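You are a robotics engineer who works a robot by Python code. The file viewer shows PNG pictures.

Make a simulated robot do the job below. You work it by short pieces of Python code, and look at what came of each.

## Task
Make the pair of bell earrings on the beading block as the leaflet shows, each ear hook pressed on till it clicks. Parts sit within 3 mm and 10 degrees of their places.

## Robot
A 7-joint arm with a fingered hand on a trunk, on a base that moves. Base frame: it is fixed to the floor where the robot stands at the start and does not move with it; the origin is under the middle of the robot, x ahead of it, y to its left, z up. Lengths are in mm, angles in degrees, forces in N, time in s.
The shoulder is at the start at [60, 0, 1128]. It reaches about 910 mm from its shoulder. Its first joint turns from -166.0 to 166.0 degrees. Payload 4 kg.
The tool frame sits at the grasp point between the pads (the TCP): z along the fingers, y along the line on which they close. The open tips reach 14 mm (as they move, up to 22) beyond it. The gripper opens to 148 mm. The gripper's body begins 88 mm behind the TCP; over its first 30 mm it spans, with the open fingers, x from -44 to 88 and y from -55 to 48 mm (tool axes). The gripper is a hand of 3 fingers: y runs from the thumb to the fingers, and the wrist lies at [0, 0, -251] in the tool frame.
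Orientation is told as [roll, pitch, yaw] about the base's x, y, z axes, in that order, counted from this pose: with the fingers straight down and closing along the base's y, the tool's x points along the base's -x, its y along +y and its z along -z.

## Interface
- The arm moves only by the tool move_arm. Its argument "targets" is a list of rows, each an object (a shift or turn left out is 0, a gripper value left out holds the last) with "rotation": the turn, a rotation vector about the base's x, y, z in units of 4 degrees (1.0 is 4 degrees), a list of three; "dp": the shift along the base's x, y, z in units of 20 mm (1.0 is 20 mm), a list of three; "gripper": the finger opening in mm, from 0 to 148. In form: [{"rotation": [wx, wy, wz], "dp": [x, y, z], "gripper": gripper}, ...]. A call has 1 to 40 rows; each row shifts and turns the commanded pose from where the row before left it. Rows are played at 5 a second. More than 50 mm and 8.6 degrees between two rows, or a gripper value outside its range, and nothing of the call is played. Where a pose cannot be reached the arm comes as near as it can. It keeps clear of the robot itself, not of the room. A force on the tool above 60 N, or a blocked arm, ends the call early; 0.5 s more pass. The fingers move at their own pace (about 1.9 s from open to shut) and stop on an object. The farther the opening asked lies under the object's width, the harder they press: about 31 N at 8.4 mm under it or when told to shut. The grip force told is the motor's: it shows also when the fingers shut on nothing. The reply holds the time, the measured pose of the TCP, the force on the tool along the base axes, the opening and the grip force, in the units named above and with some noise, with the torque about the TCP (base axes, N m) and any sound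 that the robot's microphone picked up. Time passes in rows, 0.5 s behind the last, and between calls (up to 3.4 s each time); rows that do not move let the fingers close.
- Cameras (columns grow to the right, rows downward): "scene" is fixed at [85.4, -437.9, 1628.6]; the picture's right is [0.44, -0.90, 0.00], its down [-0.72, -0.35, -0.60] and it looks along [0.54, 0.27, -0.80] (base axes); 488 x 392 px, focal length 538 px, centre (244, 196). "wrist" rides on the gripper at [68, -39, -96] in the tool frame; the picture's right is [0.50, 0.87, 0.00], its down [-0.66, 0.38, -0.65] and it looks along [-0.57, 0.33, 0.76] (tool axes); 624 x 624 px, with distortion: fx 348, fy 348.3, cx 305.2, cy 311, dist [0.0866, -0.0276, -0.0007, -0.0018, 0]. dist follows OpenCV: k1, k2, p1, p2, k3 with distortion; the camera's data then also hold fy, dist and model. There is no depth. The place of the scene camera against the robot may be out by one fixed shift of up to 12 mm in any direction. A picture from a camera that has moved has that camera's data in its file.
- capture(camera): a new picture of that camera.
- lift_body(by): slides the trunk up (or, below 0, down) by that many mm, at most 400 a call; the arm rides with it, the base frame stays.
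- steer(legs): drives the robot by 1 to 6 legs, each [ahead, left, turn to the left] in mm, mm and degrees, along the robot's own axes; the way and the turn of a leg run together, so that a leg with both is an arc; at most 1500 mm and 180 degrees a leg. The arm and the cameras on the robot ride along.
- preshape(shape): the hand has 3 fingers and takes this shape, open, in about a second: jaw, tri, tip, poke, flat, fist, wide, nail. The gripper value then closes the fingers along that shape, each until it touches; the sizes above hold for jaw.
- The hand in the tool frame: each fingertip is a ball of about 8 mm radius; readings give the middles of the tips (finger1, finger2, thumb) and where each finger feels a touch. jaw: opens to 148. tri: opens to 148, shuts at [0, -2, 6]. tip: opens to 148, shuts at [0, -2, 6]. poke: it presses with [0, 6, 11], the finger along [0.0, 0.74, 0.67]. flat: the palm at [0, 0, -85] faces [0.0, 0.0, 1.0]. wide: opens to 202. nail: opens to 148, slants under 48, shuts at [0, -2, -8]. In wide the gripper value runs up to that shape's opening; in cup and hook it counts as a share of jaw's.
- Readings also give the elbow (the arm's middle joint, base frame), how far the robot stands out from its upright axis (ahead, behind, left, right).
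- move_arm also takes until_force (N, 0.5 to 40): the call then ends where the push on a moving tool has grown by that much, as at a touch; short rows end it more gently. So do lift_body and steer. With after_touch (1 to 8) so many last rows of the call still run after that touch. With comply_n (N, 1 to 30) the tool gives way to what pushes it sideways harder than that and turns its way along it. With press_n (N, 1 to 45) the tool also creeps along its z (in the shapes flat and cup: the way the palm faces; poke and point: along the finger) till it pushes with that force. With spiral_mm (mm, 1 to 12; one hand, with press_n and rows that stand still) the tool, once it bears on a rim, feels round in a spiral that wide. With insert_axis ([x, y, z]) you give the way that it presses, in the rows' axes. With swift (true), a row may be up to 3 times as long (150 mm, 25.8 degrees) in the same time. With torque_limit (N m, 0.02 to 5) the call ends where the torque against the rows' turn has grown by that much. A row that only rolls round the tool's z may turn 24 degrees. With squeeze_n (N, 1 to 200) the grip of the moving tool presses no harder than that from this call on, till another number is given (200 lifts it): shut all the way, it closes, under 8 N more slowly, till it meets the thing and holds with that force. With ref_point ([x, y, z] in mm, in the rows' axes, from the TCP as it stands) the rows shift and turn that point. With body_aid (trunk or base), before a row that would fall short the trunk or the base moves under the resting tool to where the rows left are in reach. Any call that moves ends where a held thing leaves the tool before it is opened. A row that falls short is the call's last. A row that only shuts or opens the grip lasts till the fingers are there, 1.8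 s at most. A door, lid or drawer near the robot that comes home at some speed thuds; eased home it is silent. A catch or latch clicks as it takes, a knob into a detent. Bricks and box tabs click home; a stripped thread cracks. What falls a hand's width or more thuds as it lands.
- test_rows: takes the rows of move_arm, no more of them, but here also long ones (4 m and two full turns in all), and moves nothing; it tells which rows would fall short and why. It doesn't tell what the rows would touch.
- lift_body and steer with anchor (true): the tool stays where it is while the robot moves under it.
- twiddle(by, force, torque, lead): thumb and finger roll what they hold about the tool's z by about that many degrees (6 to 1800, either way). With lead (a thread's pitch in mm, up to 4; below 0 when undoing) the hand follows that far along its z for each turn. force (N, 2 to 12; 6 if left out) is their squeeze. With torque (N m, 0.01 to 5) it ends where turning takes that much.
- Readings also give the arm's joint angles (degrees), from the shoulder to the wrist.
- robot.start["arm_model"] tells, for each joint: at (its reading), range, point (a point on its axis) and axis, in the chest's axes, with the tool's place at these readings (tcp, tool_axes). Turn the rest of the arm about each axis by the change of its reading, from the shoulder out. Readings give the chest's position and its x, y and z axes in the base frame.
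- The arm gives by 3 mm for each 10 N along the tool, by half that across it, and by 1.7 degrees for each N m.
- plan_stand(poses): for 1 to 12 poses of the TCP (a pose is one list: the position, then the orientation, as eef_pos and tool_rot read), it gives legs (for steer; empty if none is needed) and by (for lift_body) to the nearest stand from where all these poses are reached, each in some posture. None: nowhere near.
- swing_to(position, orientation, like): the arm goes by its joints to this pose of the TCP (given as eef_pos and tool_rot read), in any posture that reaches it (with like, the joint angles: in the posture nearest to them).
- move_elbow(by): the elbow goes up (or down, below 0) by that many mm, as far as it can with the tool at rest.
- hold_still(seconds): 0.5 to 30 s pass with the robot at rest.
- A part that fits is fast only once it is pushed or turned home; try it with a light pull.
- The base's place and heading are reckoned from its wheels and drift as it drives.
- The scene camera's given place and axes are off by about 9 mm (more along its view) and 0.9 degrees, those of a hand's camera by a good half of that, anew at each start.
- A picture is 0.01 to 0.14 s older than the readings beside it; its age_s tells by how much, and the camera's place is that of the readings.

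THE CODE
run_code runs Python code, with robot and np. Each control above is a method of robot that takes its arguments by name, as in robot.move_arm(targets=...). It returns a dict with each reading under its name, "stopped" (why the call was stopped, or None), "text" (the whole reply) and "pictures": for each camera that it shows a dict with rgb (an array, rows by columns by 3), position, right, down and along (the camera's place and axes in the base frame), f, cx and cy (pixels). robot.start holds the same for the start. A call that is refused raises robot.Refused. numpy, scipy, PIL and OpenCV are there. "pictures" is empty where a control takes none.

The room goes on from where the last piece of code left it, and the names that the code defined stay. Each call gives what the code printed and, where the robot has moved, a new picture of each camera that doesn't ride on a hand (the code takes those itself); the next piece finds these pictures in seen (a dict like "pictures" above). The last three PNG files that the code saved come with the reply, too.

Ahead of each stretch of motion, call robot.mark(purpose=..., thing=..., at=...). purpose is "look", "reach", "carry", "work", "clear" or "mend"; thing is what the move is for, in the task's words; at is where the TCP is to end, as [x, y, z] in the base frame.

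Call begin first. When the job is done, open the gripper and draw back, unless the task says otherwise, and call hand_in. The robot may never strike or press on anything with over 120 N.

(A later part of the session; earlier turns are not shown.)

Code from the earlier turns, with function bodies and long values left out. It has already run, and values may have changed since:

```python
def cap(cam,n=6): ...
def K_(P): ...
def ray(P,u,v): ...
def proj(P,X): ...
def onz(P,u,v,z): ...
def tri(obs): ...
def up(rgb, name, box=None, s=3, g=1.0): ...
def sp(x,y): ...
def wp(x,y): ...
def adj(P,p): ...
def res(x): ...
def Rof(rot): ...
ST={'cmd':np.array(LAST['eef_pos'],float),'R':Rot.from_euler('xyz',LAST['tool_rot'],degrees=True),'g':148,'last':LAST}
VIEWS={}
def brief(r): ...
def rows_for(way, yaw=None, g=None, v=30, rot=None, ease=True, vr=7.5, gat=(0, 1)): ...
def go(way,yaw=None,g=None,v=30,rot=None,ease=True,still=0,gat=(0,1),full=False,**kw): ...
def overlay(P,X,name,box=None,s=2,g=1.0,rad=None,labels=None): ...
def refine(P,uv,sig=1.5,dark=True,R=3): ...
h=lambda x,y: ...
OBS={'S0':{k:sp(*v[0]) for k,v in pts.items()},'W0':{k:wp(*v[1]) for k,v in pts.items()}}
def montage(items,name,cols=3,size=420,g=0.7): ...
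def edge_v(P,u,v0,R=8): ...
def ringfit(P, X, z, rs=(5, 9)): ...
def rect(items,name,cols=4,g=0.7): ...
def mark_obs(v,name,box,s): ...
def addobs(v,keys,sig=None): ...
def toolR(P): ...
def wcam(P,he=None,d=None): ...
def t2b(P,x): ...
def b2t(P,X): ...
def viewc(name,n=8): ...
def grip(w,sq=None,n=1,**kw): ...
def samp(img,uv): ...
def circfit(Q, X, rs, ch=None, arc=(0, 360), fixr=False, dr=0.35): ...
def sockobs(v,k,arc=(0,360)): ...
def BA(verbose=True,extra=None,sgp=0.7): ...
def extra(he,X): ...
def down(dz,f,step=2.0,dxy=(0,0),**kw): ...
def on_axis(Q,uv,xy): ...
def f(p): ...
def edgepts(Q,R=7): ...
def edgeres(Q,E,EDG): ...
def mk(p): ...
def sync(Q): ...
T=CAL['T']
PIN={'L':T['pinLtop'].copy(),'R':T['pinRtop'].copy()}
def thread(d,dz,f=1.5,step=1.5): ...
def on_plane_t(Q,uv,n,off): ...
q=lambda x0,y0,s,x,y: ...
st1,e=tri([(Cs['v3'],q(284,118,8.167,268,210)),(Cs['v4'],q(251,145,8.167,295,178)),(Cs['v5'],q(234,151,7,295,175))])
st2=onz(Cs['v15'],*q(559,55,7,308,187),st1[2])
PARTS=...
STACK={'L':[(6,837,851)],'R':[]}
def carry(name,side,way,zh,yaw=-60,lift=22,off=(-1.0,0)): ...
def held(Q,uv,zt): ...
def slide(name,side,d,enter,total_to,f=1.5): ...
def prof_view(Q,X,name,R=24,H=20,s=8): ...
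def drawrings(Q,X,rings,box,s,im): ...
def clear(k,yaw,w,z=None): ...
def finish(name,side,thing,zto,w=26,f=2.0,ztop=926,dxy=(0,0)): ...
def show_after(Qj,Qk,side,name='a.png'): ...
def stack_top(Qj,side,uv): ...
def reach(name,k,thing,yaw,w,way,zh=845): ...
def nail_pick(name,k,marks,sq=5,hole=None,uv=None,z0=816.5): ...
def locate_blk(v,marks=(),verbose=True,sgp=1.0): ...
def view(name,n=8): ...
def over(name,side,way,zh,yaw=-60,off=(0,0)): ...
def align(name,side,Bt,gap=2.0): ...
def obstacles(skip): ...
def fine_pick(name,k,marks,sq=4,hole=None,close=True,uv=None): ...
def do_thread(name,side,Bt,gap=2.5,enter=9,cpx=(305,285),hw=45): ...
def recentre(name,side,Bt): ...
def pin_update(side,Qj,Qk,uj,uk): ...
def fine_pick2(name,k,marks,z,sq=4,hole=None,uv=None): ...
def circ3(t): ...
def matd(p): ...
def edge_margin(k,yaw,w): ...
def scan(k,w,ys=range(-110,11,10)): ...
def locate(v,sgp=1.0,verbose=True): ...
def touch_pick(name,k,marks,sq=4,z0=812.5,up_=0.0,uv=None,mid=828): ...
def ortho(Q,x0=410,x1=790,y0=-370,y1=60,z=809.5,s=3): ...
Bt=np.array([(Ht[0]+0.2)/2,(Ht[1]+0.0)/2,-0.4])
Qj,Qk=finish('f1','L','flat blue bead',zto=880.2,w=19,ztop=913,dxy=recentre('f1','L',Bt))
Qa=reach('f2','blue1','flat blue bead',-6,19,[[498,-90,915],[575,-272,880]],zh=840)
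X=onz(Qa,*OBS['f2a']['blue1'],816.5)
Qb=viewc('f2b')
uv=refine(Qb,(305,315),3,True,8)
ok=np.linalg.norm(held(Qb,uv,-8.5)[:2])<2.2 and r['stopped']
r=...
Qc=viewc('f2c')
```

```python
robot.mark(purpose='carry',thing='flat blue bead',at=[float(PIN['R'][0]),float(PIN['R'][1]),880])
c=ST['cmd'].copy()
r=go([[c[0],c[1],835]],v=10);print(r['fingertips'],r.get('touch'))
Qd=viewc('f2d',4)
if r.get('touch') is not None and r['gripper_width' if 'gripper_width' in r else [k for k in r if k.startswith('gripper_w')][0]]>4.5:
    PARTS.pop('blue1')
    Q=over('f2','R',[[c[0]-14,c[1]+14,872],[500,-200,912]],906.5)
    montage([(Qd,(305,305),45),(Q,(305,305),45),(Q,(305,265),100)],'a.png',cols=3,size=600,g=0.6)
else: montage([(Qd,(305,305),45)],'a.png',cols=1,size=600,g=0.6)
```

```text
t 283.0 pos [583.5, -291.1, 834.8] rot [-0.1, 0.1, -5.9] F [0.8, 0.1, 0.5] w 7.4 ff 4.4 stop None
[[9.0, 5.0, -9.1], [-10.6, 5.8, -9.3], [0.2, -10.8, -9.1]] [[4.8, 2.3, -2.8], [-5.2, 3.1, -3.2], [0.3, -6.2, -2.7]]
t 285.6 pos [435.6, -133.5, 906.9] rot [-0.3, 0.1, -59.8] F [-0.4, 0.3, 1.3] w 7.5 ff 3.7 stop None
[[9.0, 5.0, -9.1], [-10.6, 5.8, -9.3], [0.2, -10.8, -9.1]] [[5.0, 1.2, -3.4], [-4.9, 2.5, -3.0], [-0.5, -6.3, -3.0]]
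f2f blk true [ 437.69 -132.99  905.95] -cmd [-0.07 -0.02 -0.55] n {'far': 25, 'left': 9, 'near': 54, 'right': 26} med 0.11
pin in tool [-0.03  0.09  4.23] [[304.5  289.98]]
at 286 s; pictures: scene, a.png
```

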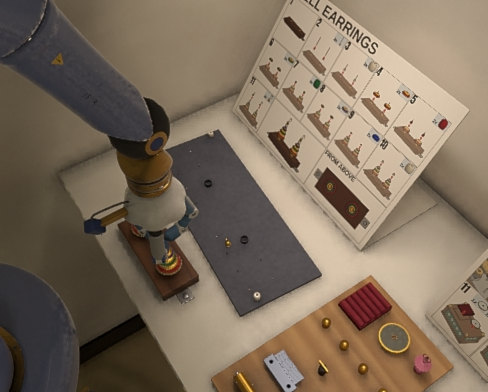

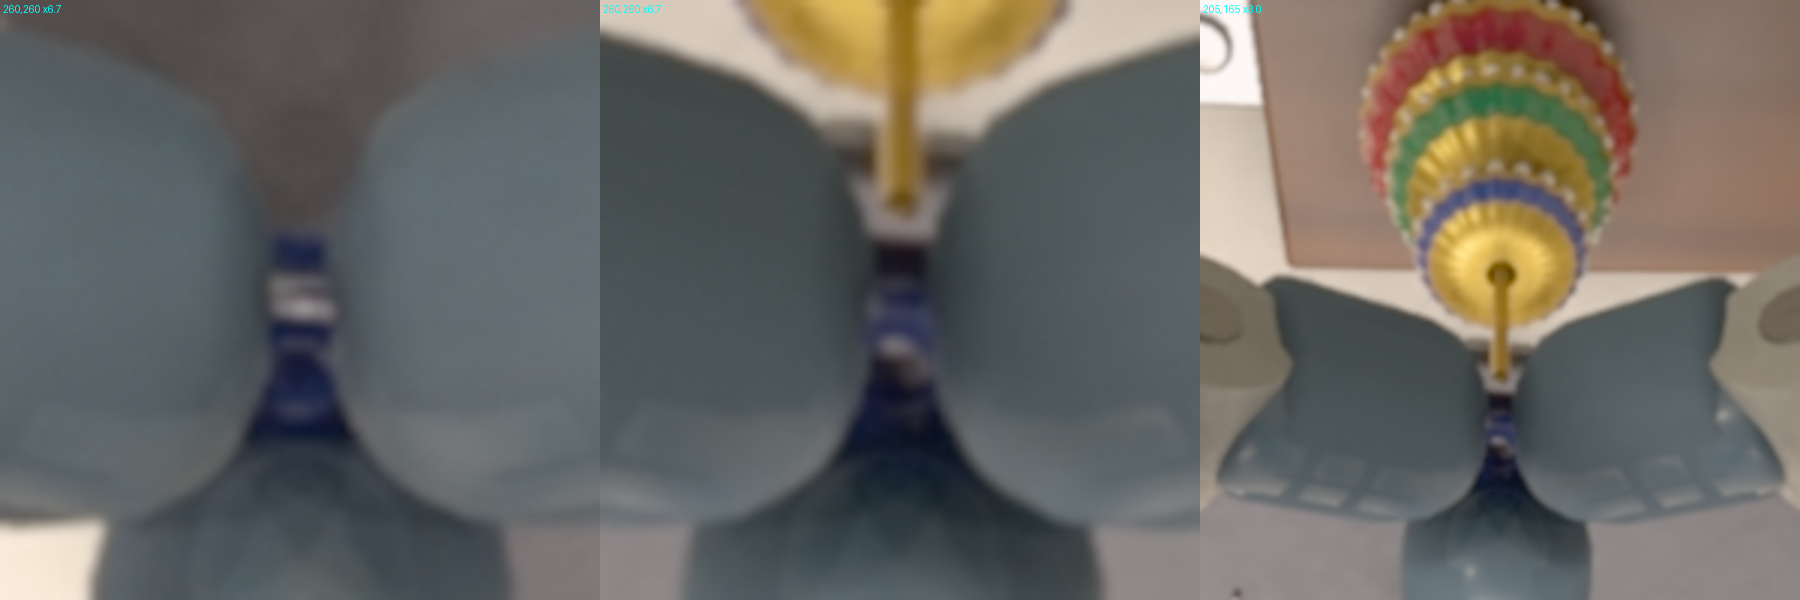

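```python
Ht=held(Q,(304.6,316.3),-7.9);print(Ht)
Bt=np.array([(Ht[0]-0.2)/2,(Ht[1]-0.5)/2,-0.4]);print(Bt)
d=PIN['R']-t2b(Q,Bt);print(d)
r,Qh=slide('f2','R',d,12,None);print(proj(Qh,PIN['R']))
montage([(Q,(305,305),45),(Qh,(305,305),45),(Qh,(305,265),100)],'a.png',cols=3,size=600)
```

```text
[-0.81  0.54 -7.9 ]
[-0.51  0.02 -0.4 ]
[-0.2   0.45 -4.63]
t 287.5 pos [437.5, -133.5, 892.0] rot [-0.4, 0.2, -59.7] F [-0.1, -0.3, 0.0] w 7.3 ff 3.8 stop None [[9.0, 5.0, -9.1], [-10.6, 5.8, -9.3], [0.2, -10.8, -9.1]] [[5.6, 2.0, -2.2], [-5.6, 1.8, -3.7], [-1.5, -5.7, -2.9]] []
f2h blk true [ 437.25 -133.09  893.79] -cmd [-0.24 -0.54 -0.16] n {'far': 0, 'left': 6, 'near': 47, 'right': 24} med 0.06
pin in tool [-0.13  0.45 -7.93]
[[305.45 314.85]]
at 288 s; pictures: scene, a.png
```

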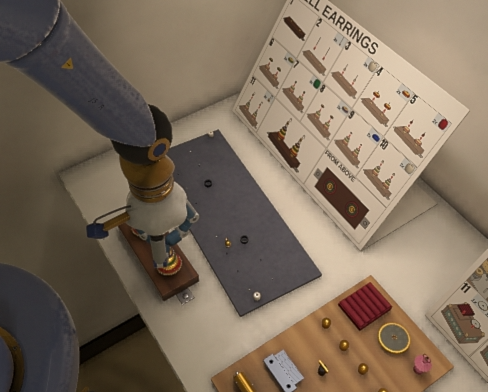

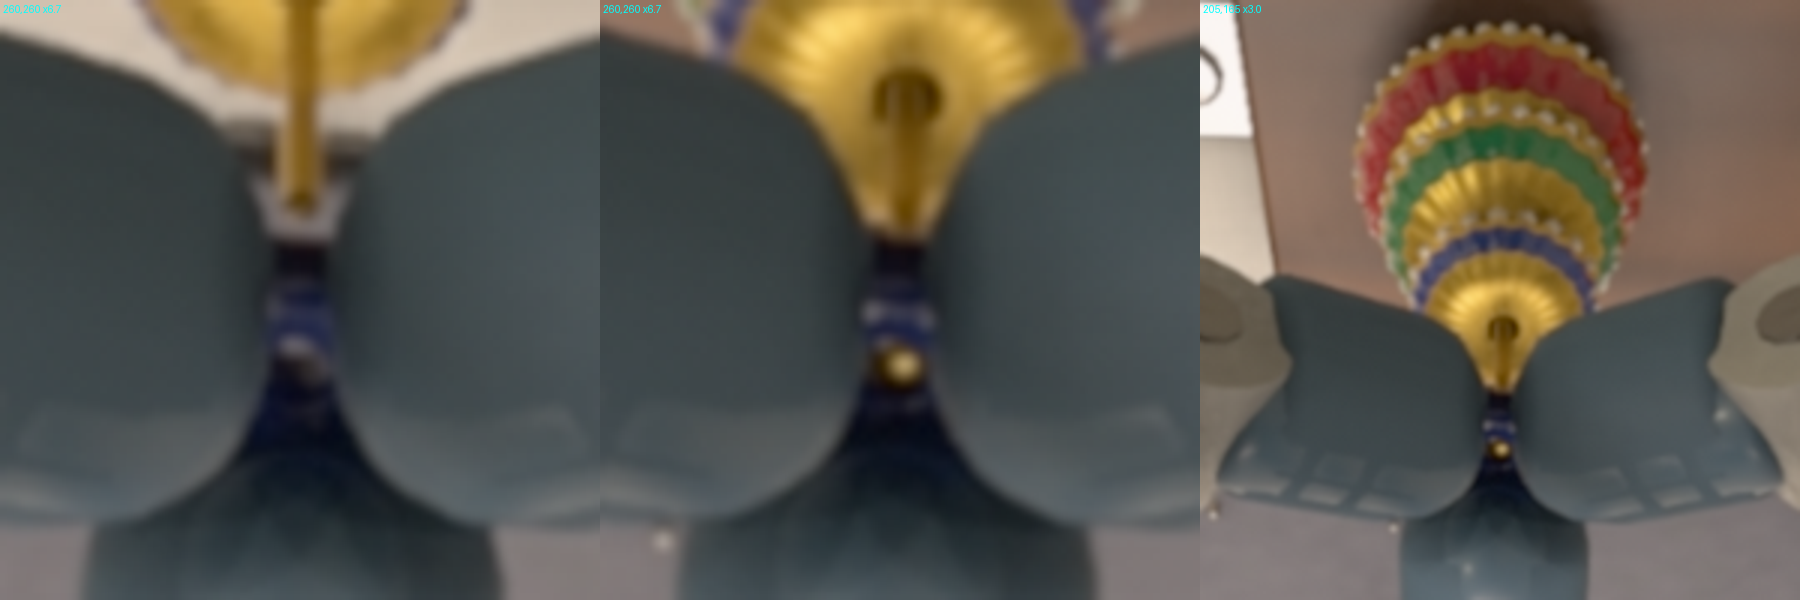

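```python
Qj,Qk=finish('f2','R','flat blue bead',zto=879.5,w=19,ztop=913,dxy=recentre('f2','R',Bt))
if Qj is not None: show_after(Qj,Qk,'R')
STACK['R'].append((6,880,888))
scan('pearl1',19,range(-110,11,10));scan('pearl4',19,range(-110,11,10))
```

```text
t 288.7 pos [436.1, -133.0, 878.9] rot [-0.4, 0.2, -59.7] F [-0.5, 0.7, -0.3] w 7.3 ff 4.2 stop None [[9.0, 5.0, -9.1], [-10.6, 5.8, -9.3], [0.2, -10.8, -9.1]] [[5.0, 1.4, -2.3], [-5.1, 1.9, -3.6], [-0.8, -6.4, -2.8]] []
t 289.9 pos [436.1, -133.0, 879.1] rot [-0.4, 0.2, -59.7] F [0.7, -0.1, 0.0] w 18.5 ff 0.1 stop None [[15.7, 8.9, -8.7], [-14.1, 7.9, -8.9], [0.2, -16.6, -7.4]] []
f2j blk true [ 437.58 -133.02  879.23] -cmd [ 0.16 -0.31 -0.27] n {'far': 0, 'left': 3, 'near': 46, 'right': 18} med 0.09
t 290.8 pos [437.6, -132.3, 913.7] rot [-0.2, 0.0, -60.2] F [0.4, 0.7, 0.6] w 18.6 ff 0.1 stop None
f2k blk true [ 437.   -132.91  913.49] -cmd [-0.77  0.07  0.49] n {'far': 21, 'left': 11, 'near': 54, 'right': 26} med 0.10
nail pearl1 19 [(-110, 47.5, 'hook1w', 1.5), (-100, 44.4, 'hook1w', 3.8), (-90, 44.2, 'hook1w', 3.8), (-80, 46.9, 'hook1w', 1.5), (-70, 51.0, 'block', -0.5), (-60, 48.3, 'block', -2.0), (-50, 47.8, 'block', -3.0), (-40, 49.8, 'block', -3.6), (-30, 53.8, 'block', -3.6), (-20, 59.5, 'block', -3.0), (-10, 57.6, 'hold1', -2.0), (0, 53.0, 'hook1w', -0.5), (10, 47.5, 'hook1w', 1.5)]
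nail pearl4 19 [(-110, 49.9, 'hook2w', -3.8), (-100, 53.4, 'hook2w', -4.3), (-90, 59.2, 'hook2w', -4.3), (-80, 66.5, 'hook2w', -3.8), (-70, 68.6, 'hold2', -2.8), (-60, 68.4, 'hold2', -1.2), (-50, 70.2, 'hold2', 0.7), (-40, 69.8, 'hook2w', 3.1), (-30, 62.0, 'hook2w', 3.1), (-20, 55.5, 'hook2w', 0.8), (-10, 51.0, 'hook2w', -1.2), (0, 49.0, 'hook2w', -2.7), (10, 49.9, 'hook2w', -3.8)]
at 291 s; pictures: scene, a.png
```

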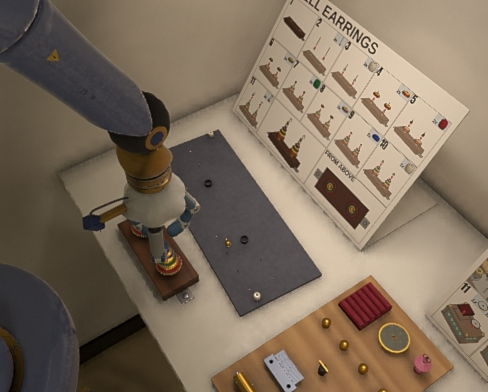

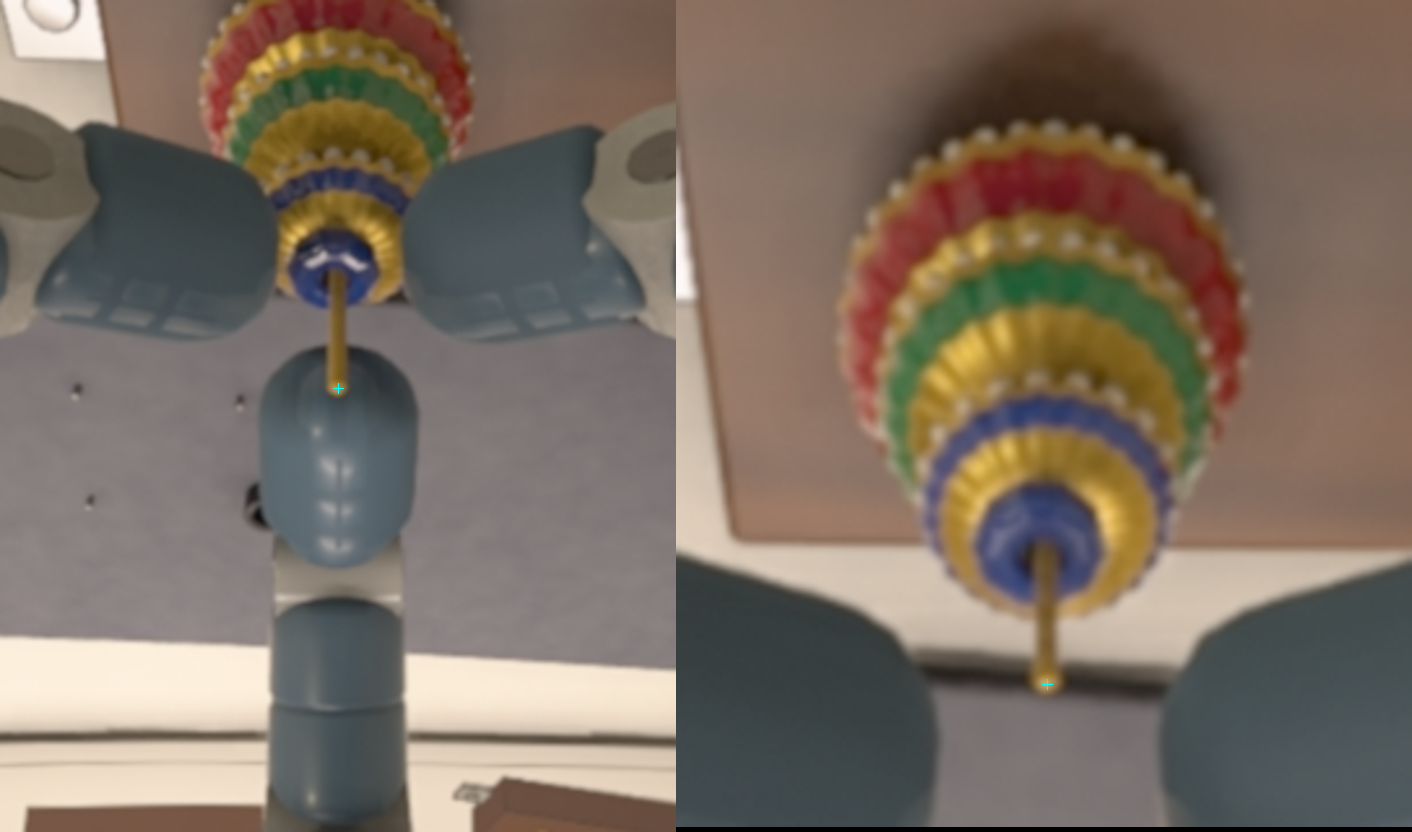

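```python
print(stack_top(Qj,'R',(175+336/2.6-.5,200+277/2.6-.5)),stack_top(Qk,'R',(225+(1041-676)/4.6-.5,130+558/4.6-.5)))
Qa=reach('q1','pearl1','pearl',-90,19,[[443,-175,914],[457,-270,882]],zh=845)
addobs('q1a',['pearl1']);print(OBS['q1a'])
overlay(Qa,[T[k] for k in('pearl1','pearl4','matFR','matNR')]+[st1],'a.png',(0,0,624,624),1.8,0.7)
montage([(Qa,T['pearl1'],25)],'b.png',cols=1,size=500,g=1)
```

```text
[ 437.61 -133.25  883.23] [ 437.51 -133.42  883.47]
t 292.8 pos [460.7, -285.6, 845.5] rot [0.0, 0.2, -89.9] F [-0.7, 0.6, -0.2] w 18.6 ff 0.0 stop None
{'pearl1': (301.1875, 259.5625)}
at 293 s; pictures: scene, a.png, b.png
```

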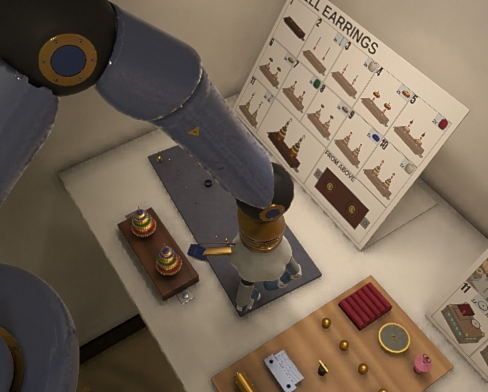

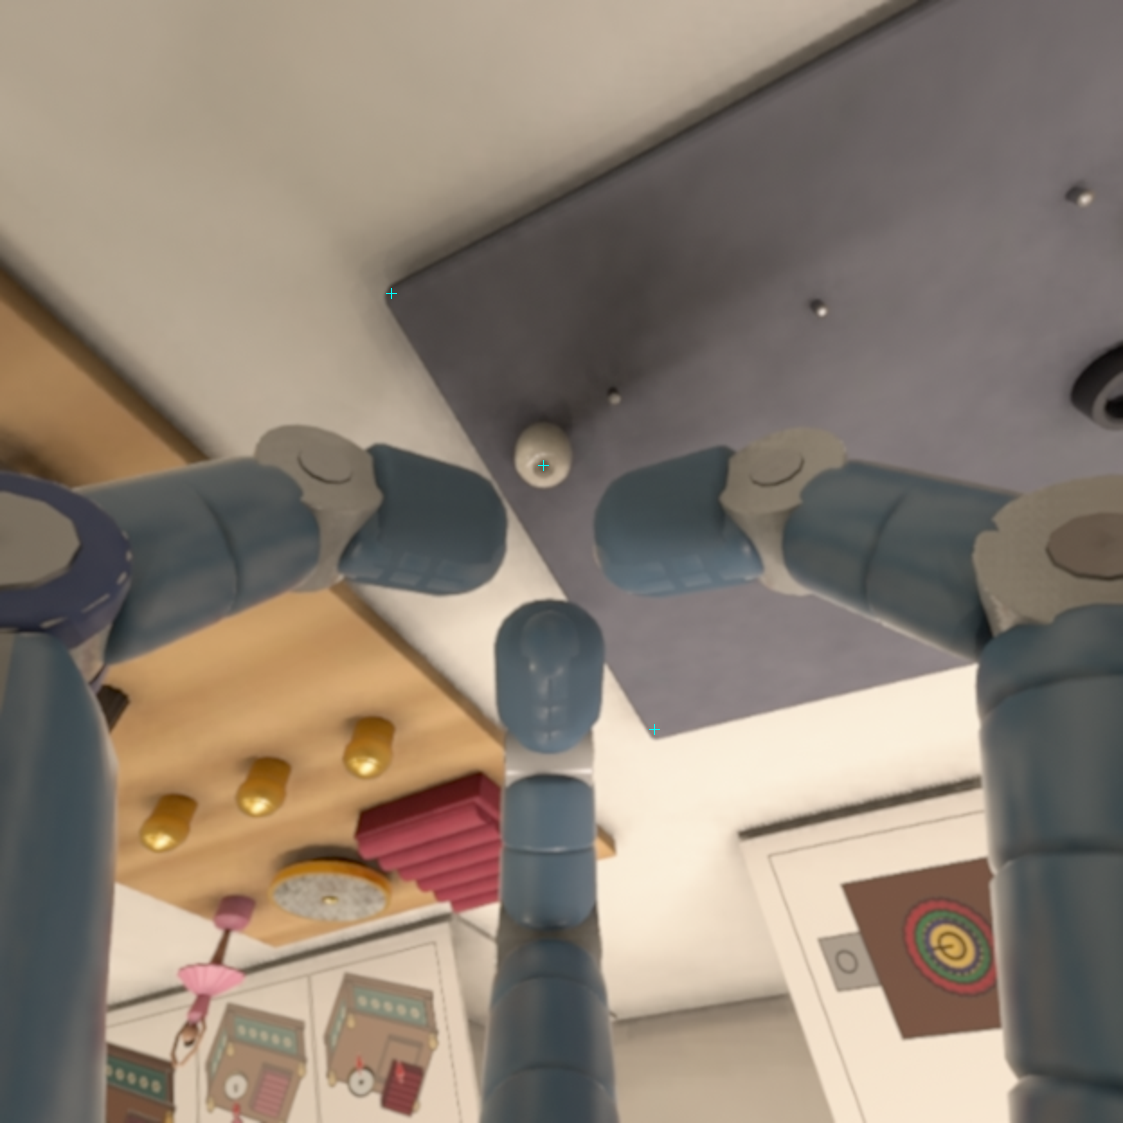

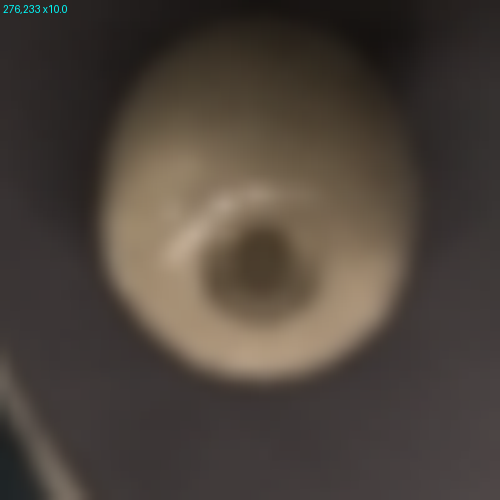

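```python
X=onz(Qa,301.6,259.6,822.3);print(X)
s=onz(Qa,614/1.8-.5,395/1.8-.5,811);d=s[:2]-X[:2];print(s,np.linalg.norm(d),np.degrees(np.arctan2(d[1],d[0])))
for yaw in range(-120,-54,5):
    for w in(18.6,):
        rr=8+w/2
        ds=[min(np.linalg.norm(d-r_*np.array([np.cos(np.radians(yaw+a)),np.sin(np.radians(yaw+a))])) for r_ in np.linspace(12,rr,5)) for a in(30,150,270)]
        print(yaw,round(min(ds),1),edge_margin('pearl1',yaw,w))
```

```text
[ 460.06 -286.31  822.3 ]
[ 467.47 -269.6   811.  ] 18.272913781522732 66.08246260019665
-120 10.8 -0.3
-115 9.4 0.6
-110 8.0 1.6
-105 6.6 2.8
-100 5.1 4.0
-95 3.6 5.2
-90 2.1 4.0
-85 1.0 2.8
-80 1.6 1.6
-75 2.9 0.6
-70 4.4 -0.3
-65 5.9 -1.1
-60 7.4 -1.8
-55 8.8 -2.4
at 293 s; pictures: none, as the robot has not moved
```

```python
sync(Qa)
r=go([[X[0],X[1],826],[X[0],X[1],812.5]],yaw=-110,v=11)
r=down(7,1.5,1.4)
Qb=viewc('q1b');uv=refine(Qb,(305,328),3,True,8);print(uv,held(Qb,uv,-14.3))
ok=np.linalg.norm(held(Qb,uv,-14.3)[:2])<2.2 and r['stopped'] and r['eef_pos'][2]<809.3
if ok: r=grip(0,4,3)
Qc=viewc('q1c')
montage([(Qb,(305,305),45),(Qc,(305,305),45)],'a.png',cols=2,size=720,g=0.8)
```

```text
t 294.1 pos [460.1, -288.2, 812.1] rot [0.0, 0.1, -109.9] F [0.6, -0.3, 0.6] w 18.6 ff 0.1 stop None
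t 295.7 pos [461.9, -286.6, 807.1] rot [0.0, 0.0, -109.8] F [-0.5, -0.1, 0.9] w 18.7 ff 0.1 stop stopped in row 5: the force on the tool changed by as
['fingertips: [[14.5, 8.3, -7.6], [-14.7, 7.9, -7.7], [0.2, -16.6, -7.4]]', 'touch: [[15.2, 7.5, 0.1], [-15.3, 7.8, 0.1], [-0.1, -16.8, 0.0]]']
(304.4375, 327.5625) [  0.3   -0.19 -14.3 ]
t 296.7 pos [461.9, -286.5, 806.7] rot [-0.1, 0.0, -109.8] F [0.7, -0.2, 1.4] w 9.2 ff 3.5 stop None [[9.6, 6.0, -9.1], [-9.6, 5.7, -9.0], [0.3, -11.7, -8.9]] ['touch: [[5.1, 2.7, -7.2], [-6.3, 3.2, -6.8], [0.3, -6.0, -6.8]]']
at 297 s; pictures: scene, a.png
```

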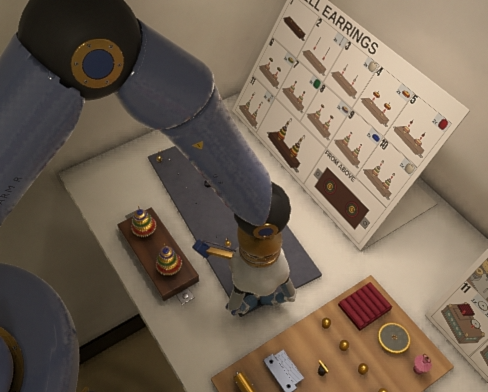

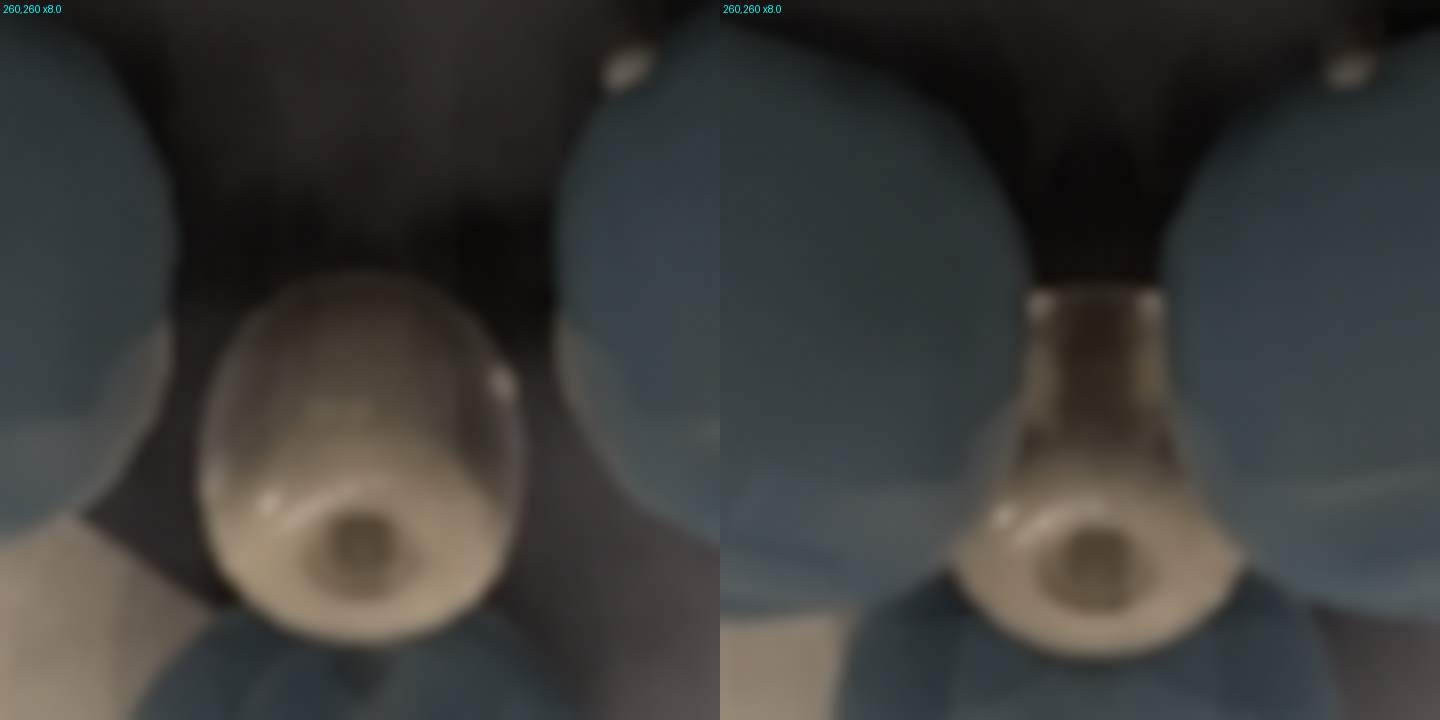

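```python
robot.mark(purpose='carry',thing='pearl',at=[float(PIN['R'][0]),float(PIN['R'][1]),884])
c=ST['cmd'].copy()
r=go([[c[0],c[1],835]],v=12);print(r['fingertips'],r.get('touch'))
Qd=viewc('q1d',4)
WK=[k for k in r if k.startswith('gripper_w')][0]
if r.get('touch') is not None and r[WK]>7:
    PARTS.pop('pearl1')
    Q=over('q1','R',[[c[0]-3,c[1]+18,876],[447,-200,912]],906.5)
    montage([(Qd,(305,305),45),(Q,(305,305),45),(Q,(305,265),100)],'a.png',cols=3,size=600,g=0.8)
else: montage([(Qd,(305,305),45)],'a.png',cols=1,size=600,g=0.6)
```

```text
t 297.9 pos [459.6, -286.4, 836.7] rot [0.0, 0.0, -109.8] F [0.2, 0.0, -1.0] w 9.5 ff 3.8 stop None
[[9.6, 6.0, -9.1], [-9.6, 5.7, -9.0], [0.3, -11.7, -8.9]] [[5.6, 2.8, -7.6], [-4.4, 1.9, -7.9], [0.1, -5.6, -8.4]]
t 300.3 pos [438.9, -133.2, 906.2] rot [-0.2, 0.0, -60.2] F [-0.5, -0.4, 0.3] w 9.5 ff 3.8 stop None
[[9.6, 6.0, -9.1], [-9.6, 5.7, -9.0], [0.3, -11.7, -8.9]] [[4.6, 2.8, -8.3], [-5.1, 2.7, -8.0], [0.4, -5.9, -7.6]]
q1f blk true [ 437.34 -133.11  906.31] -cmd [-0.43 -0.13 -0.19] n {'far': 21, 'left': 9, 'near': 51, 'right': 26} med 0.09
pin in tool [-0.1   0.46  4.59] [[305.31 289.91]]
at 300 s; pictures: scene, a.png
```

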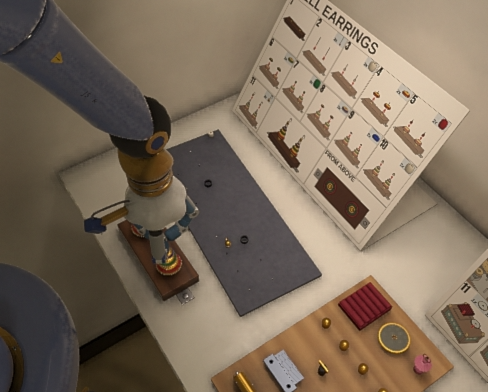

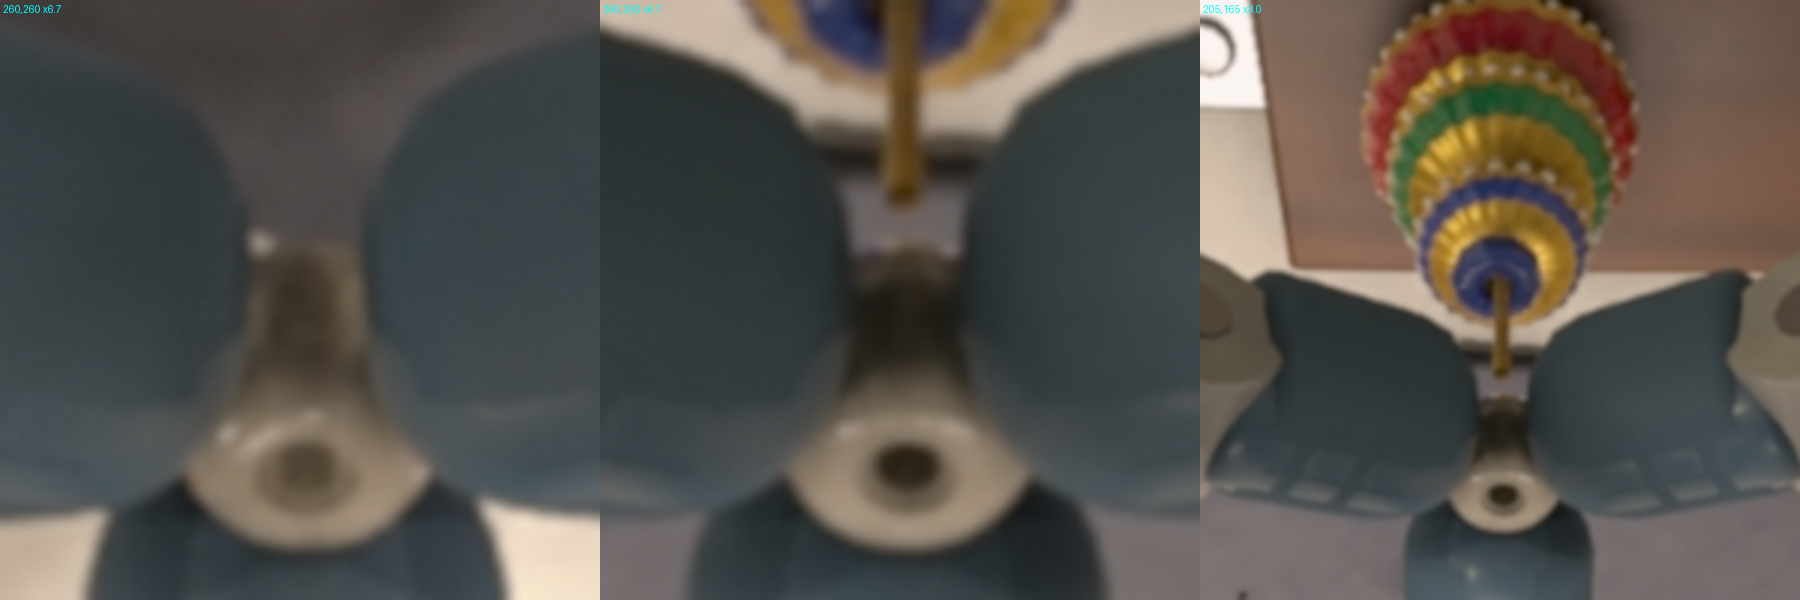

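```python
Ht=held(Q,(305.7,329.6),-14.6);print(Ht)
Bt=np.array([Ht[0],Ht[1],-1.3]);print(Bt)
d=PIN['R']-t2b(Q,Bt);print(d)
r,Qh=slide('q1','R',d,12,None);print(proj(Qh,PIN['R']))
montage([(Q,(305,305),45),(Qh,(305,305),45),(Qh,(305,265),100)],'a.png',cols=3,size=600)
```

```text
[  0.01   0.41 -14.6 ]
[ 0.01  0.41 -1.3 ]
[ 0.08 -0.08 -5.89]
t 302.3 pos [436.5, -133.7, 894.6] rot [-0.3, 0.1, -59.8] F [-0.1, -1.0, 0.1] w 9.5 ff 4.2 stop None [[9.6, 6.0, -9.1], [-9.6, 5.7, -9.0], [0.3, -11.7, -8.9]] [[5.2, 3.2, -8.4], [-4.3, 1.9, -7.8], [0.6, -5.8, -8.9]] []
q1h blk true [ 437.05 -132.82  894.61] -cmd [-0.36  0.36  0.3 ] n {'far': 0, 'left': 6, 'near': 48, 'right': 24} med 0.08
pin in tool [-0.47  0.51 -7.12]
[[305.06 313.87]]
at 302 s; pictures: scene, a.png
```

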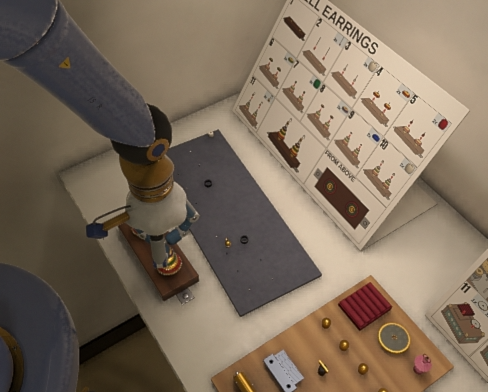

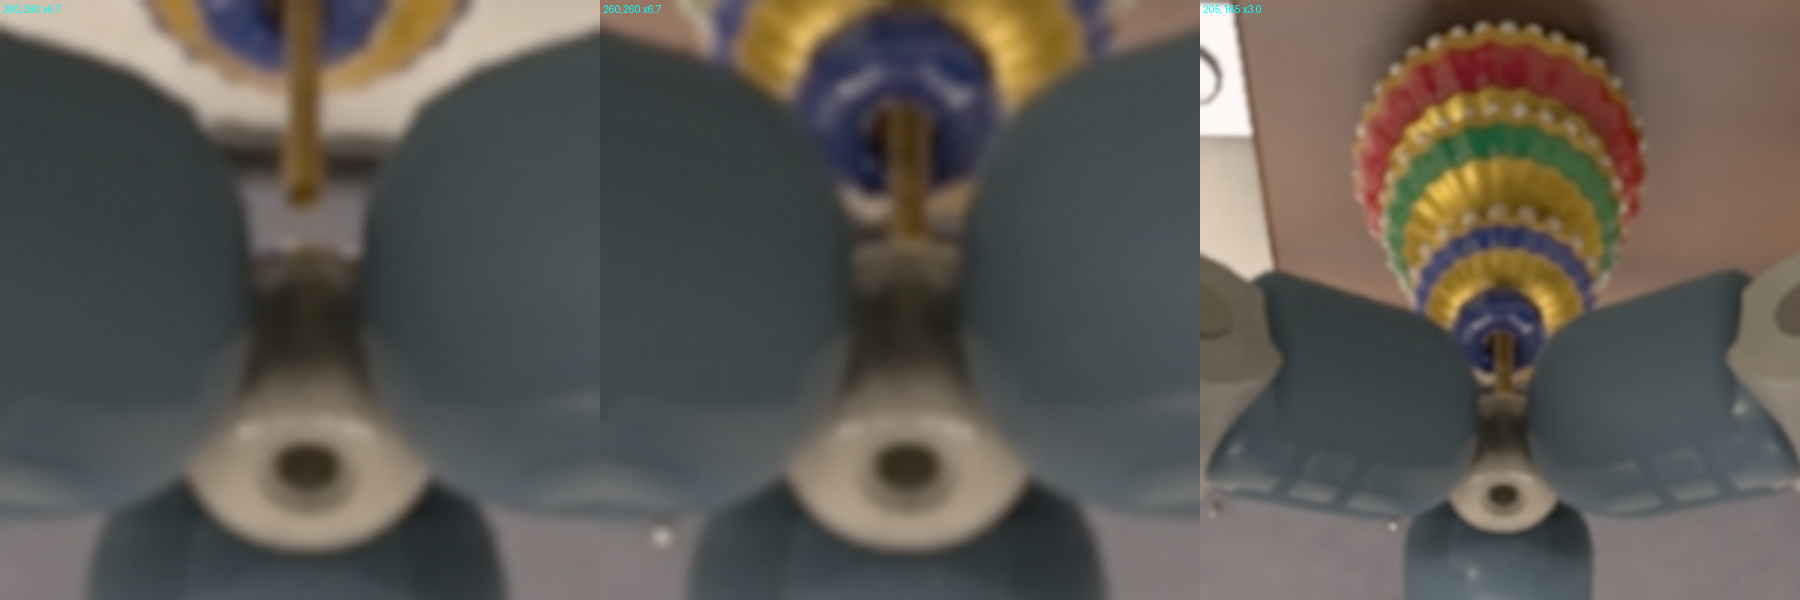

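```python
Qj,Qk=finish('q1','R','pearl',zto=882.8,w=19,ztop=913,dxy=recentre('q1','R',Bt))
if Qj is not None: show_after(Qj,Qk,'R')
STACK['R'].append((6,884,897))
```

```text
t 303.3 pos [436.9, -133.4, 882.8] rot [-0.3, 0.2, -59.8] F [0.2, 0.2, -0.2] w 9.5 ff 3.7 stop None [[9.6, 6.0, -9.1], [-9.6, 5.7, -9.0], [0.3, -11.7, -8.9]] [[4.9, 3.0, -7.3], [-4.6, 2.0, -7.9], [-0.1, -6.3, -8.5]] []
t 304.5 pos [436.9, -133.5, 883.0] rot [-0.3, 0.1, -59.8] F [0.1, 0.2, -0.1] w 17.9 ff 0.1 stop None [[14.8, 7.9, -8.8], [-15.5, 7.9, -8.4], [-0.2, -16.7, -9.4]] []
q1j blk true [ 437.51 -132.82  882.79] -cmd [ 0.2   0.26 -0.01] n {'far': 0, 'left': 2, 'near': 46, 'right': 19} med 0.08
t 305.3 pos [437.4, -132.9, 912.5] rot [-0.2, 0.1, -59.8] F [-0.6, 0.0, 0.8] w 19.0 ff 0.0 stop None
q1k blk true [ 437.16 -132.62  912.93] -cmd [-0.61  0.36 -0.07] n {'far': 18, 'left': 11, 'near': 55, 'right': 26} med 0.08
at 305 s; pictures: scene, a.png
```

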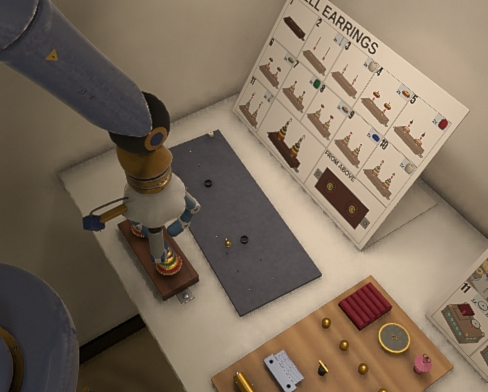

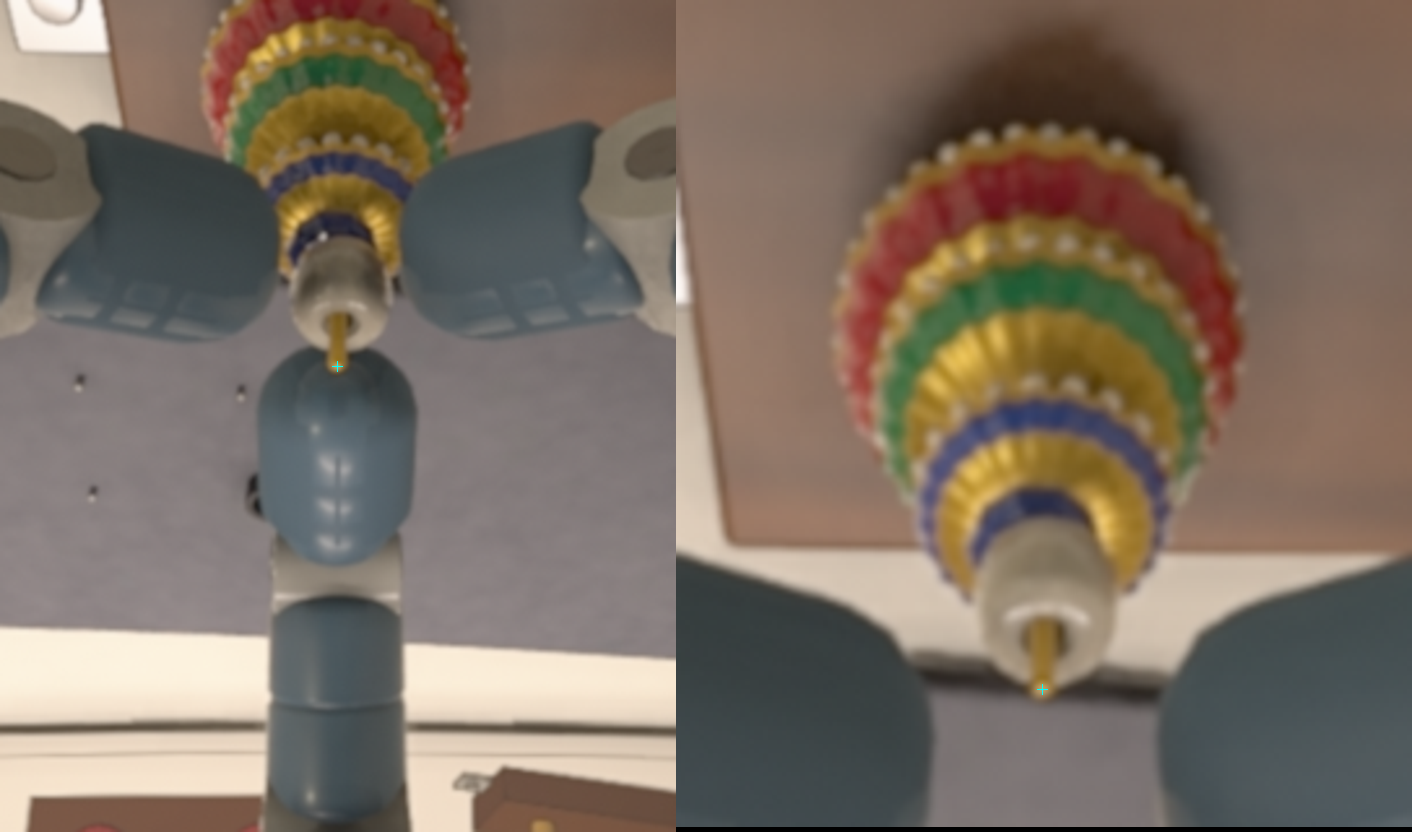

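```python
print(stack_top(Qj,'R',(175+339/2.6-.5,200+322/2.6-.5)),stack_top(Qk,'R',(225+(1047-676)/4.6-.5,130+638/4.6-.5)))
X=PARTS['pearl4'][0]
way=[[500,-115,915],[725,-51,885]]
rows,_,_=rows_for(way+[[X[0],X[1],865],[X[0],X[1],807]],yaw=-35,v=32)
print(robot.test_rows(targets=rows)['text'])
```

```text
[ 437.85 -132.83  894.65] [ 437.93 -132.68  894.84]
every row is in reach
fingertips at the last pose, as now bent (base frame): [[741.0, -30.0, 815.0], [766.0, -47.0, 815.0], [739.0, -59.0, 816.0]]
at 305 s; pictures: scene
```

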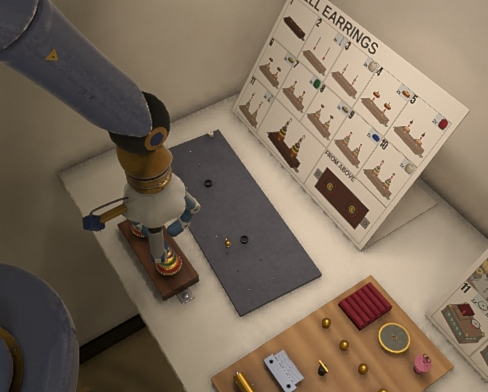

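```python
Qa=reach('q2','pearl4','pearl',-35,19,way,zh=845);print(ST['last'].get('elbow'))
addobs('q2a',['pearl4']);print(OBS['q2a'])
overlay(Qa,[T[k] for k in('pearl4','matFL','matNL')]+[st2],'a.png',(0,0,624,624),1.8,0.7)
montage([(Qa,T['pearl4'],25)],'b.png',cols=1,size=500,g=1)
```

```text
t 308.8 pos [747.1, -45.7, 844.2] rot [-0.2, 0.2, -35.1] F [-0.3, 0.6, 0.6] w 19.0 ff 0.2 stop None
[449.9, -40.2, 1222.7]
{'pearl4': (305.6875, 256.9375)}
at 309 s; pictures: scene, a.png, b.png
```

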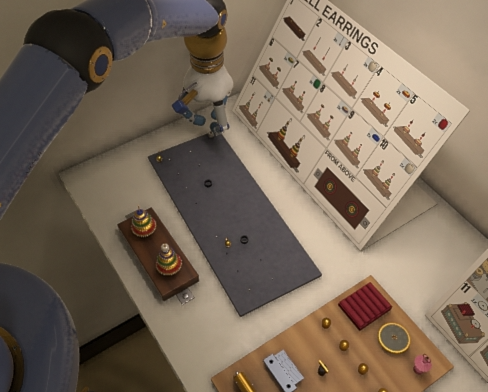

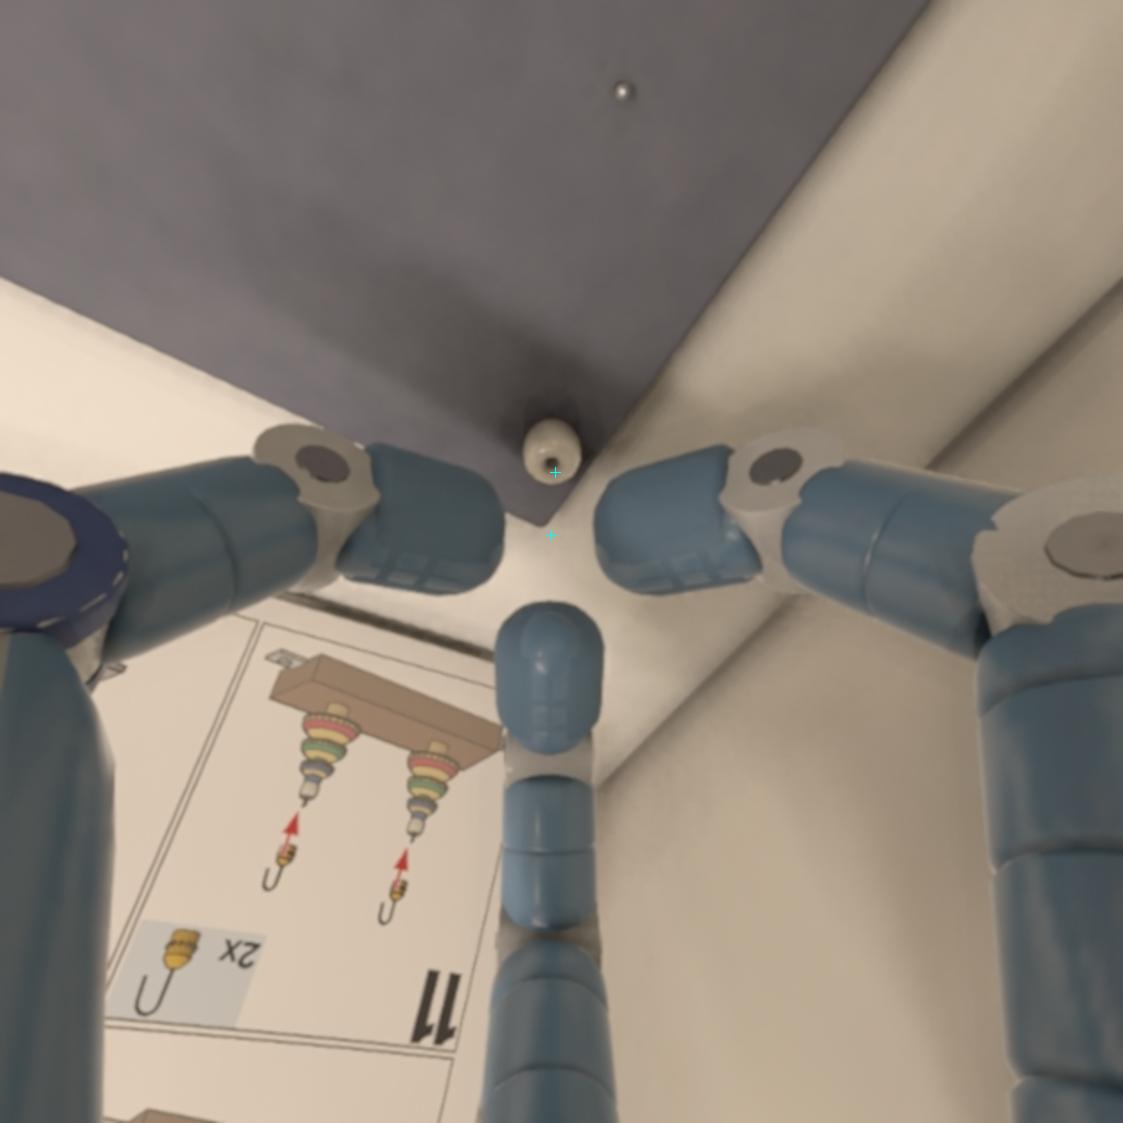

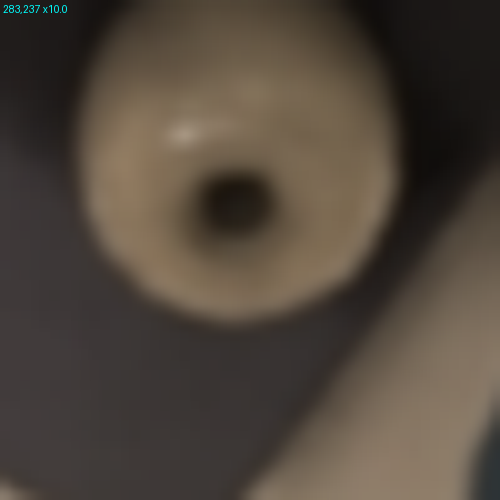

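```python
Qa['eef']=Qa['eef'];P_=VIEWS['q2a'];Qa=wcam(P_,None,np.array([0,0,0.4,0,0,0.]))
X=onz(Qa,306.1,258.0,822.3);print(X);sync(Qa)
e1=onz(Qa,930/1.8,2/1.8,809.5);e2=onz(Qa,545/1.8,525/1.8,809.5);u=(e2-e1)[:2];u/=np.linalg.norm(u);nn=np.array([u[1],-u[0]])
print([round(float((X[:2]+17.5*np.array([np.cos(np.radians(a-35)),np.sin(np.radians(a-35))])-e1[:2])@nn),1) for a in(30,150,270)],np.degrees(np.arctan2(u[1],u[0])))
r=go([[X[0],X[1],826],[X[0],X[1],812.5]],v=13)
r=down(7,1.5,1.4)
Qb=viewc('q2b');uv=refine(Qb,(305,328),3,True,8);print(uv,held(Qb,uv,-14.3))
ok=np.linalg.norm(held(Qb,uv,-14.3)[:2])<2.2 and r['stopped'] and r['eef_pos'][2]<809.8
if ok: r=grip(0,4,3)
Qc=viewc('q2c')
montage([(Qb,(305,305),45),(Qc,(305,305),45)],'a.png',cols=2,size=720,g=0.8)
```

```text
[746.16 -44.92 822.3 ]
[3.1, 3.3, 29.4] -35.44209061928132
t 310.0 pos [747.4, -44.1, 813.0] rot [-0.2, 0.2, -35.1] F [0.1, -0.2, 0.5] w 19.0 ff 0.0 stop None
t 311.8 pos [747.8, -45.2, 807.8] rot [-0.1, 0.1, -35.1] F [-0.4, -0.3, 1.1] w 18.6 ff 0.1 stop stopped in row 5: the force on the tool changed by as 
['fingertips: [[14.2, 9.3, -7.7], [-15.7, 7.8, -7.2], [-0.1, -16.9, -7.6]]', 'touch: [[14.3, 8.8, -0.2], [-14.8, 8.3, 0.6], [-0.1, -16.7, -0.3]]']
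(303.6875, 328.1875) [ -0.03  -0.25 -14.3 ]
t 312.9 pos [747.4, -45.1, 808.4] rot [-0.1, 0.2, -35.1] F [-0.4, 0.7, 0.2] w 9.0 ff 3.6 stop None [[9.9, 5.8, -8.3], [-10.7, 6.0, -9.0], [-0.1, -12.0, -9.2]] ['touch: [[6.2, 2.9, -7.1], [-5.6, 1.9, -7.7], [0.1, -6.1, -6.8]]']
at 313 s; pictures: scene, a.png
```

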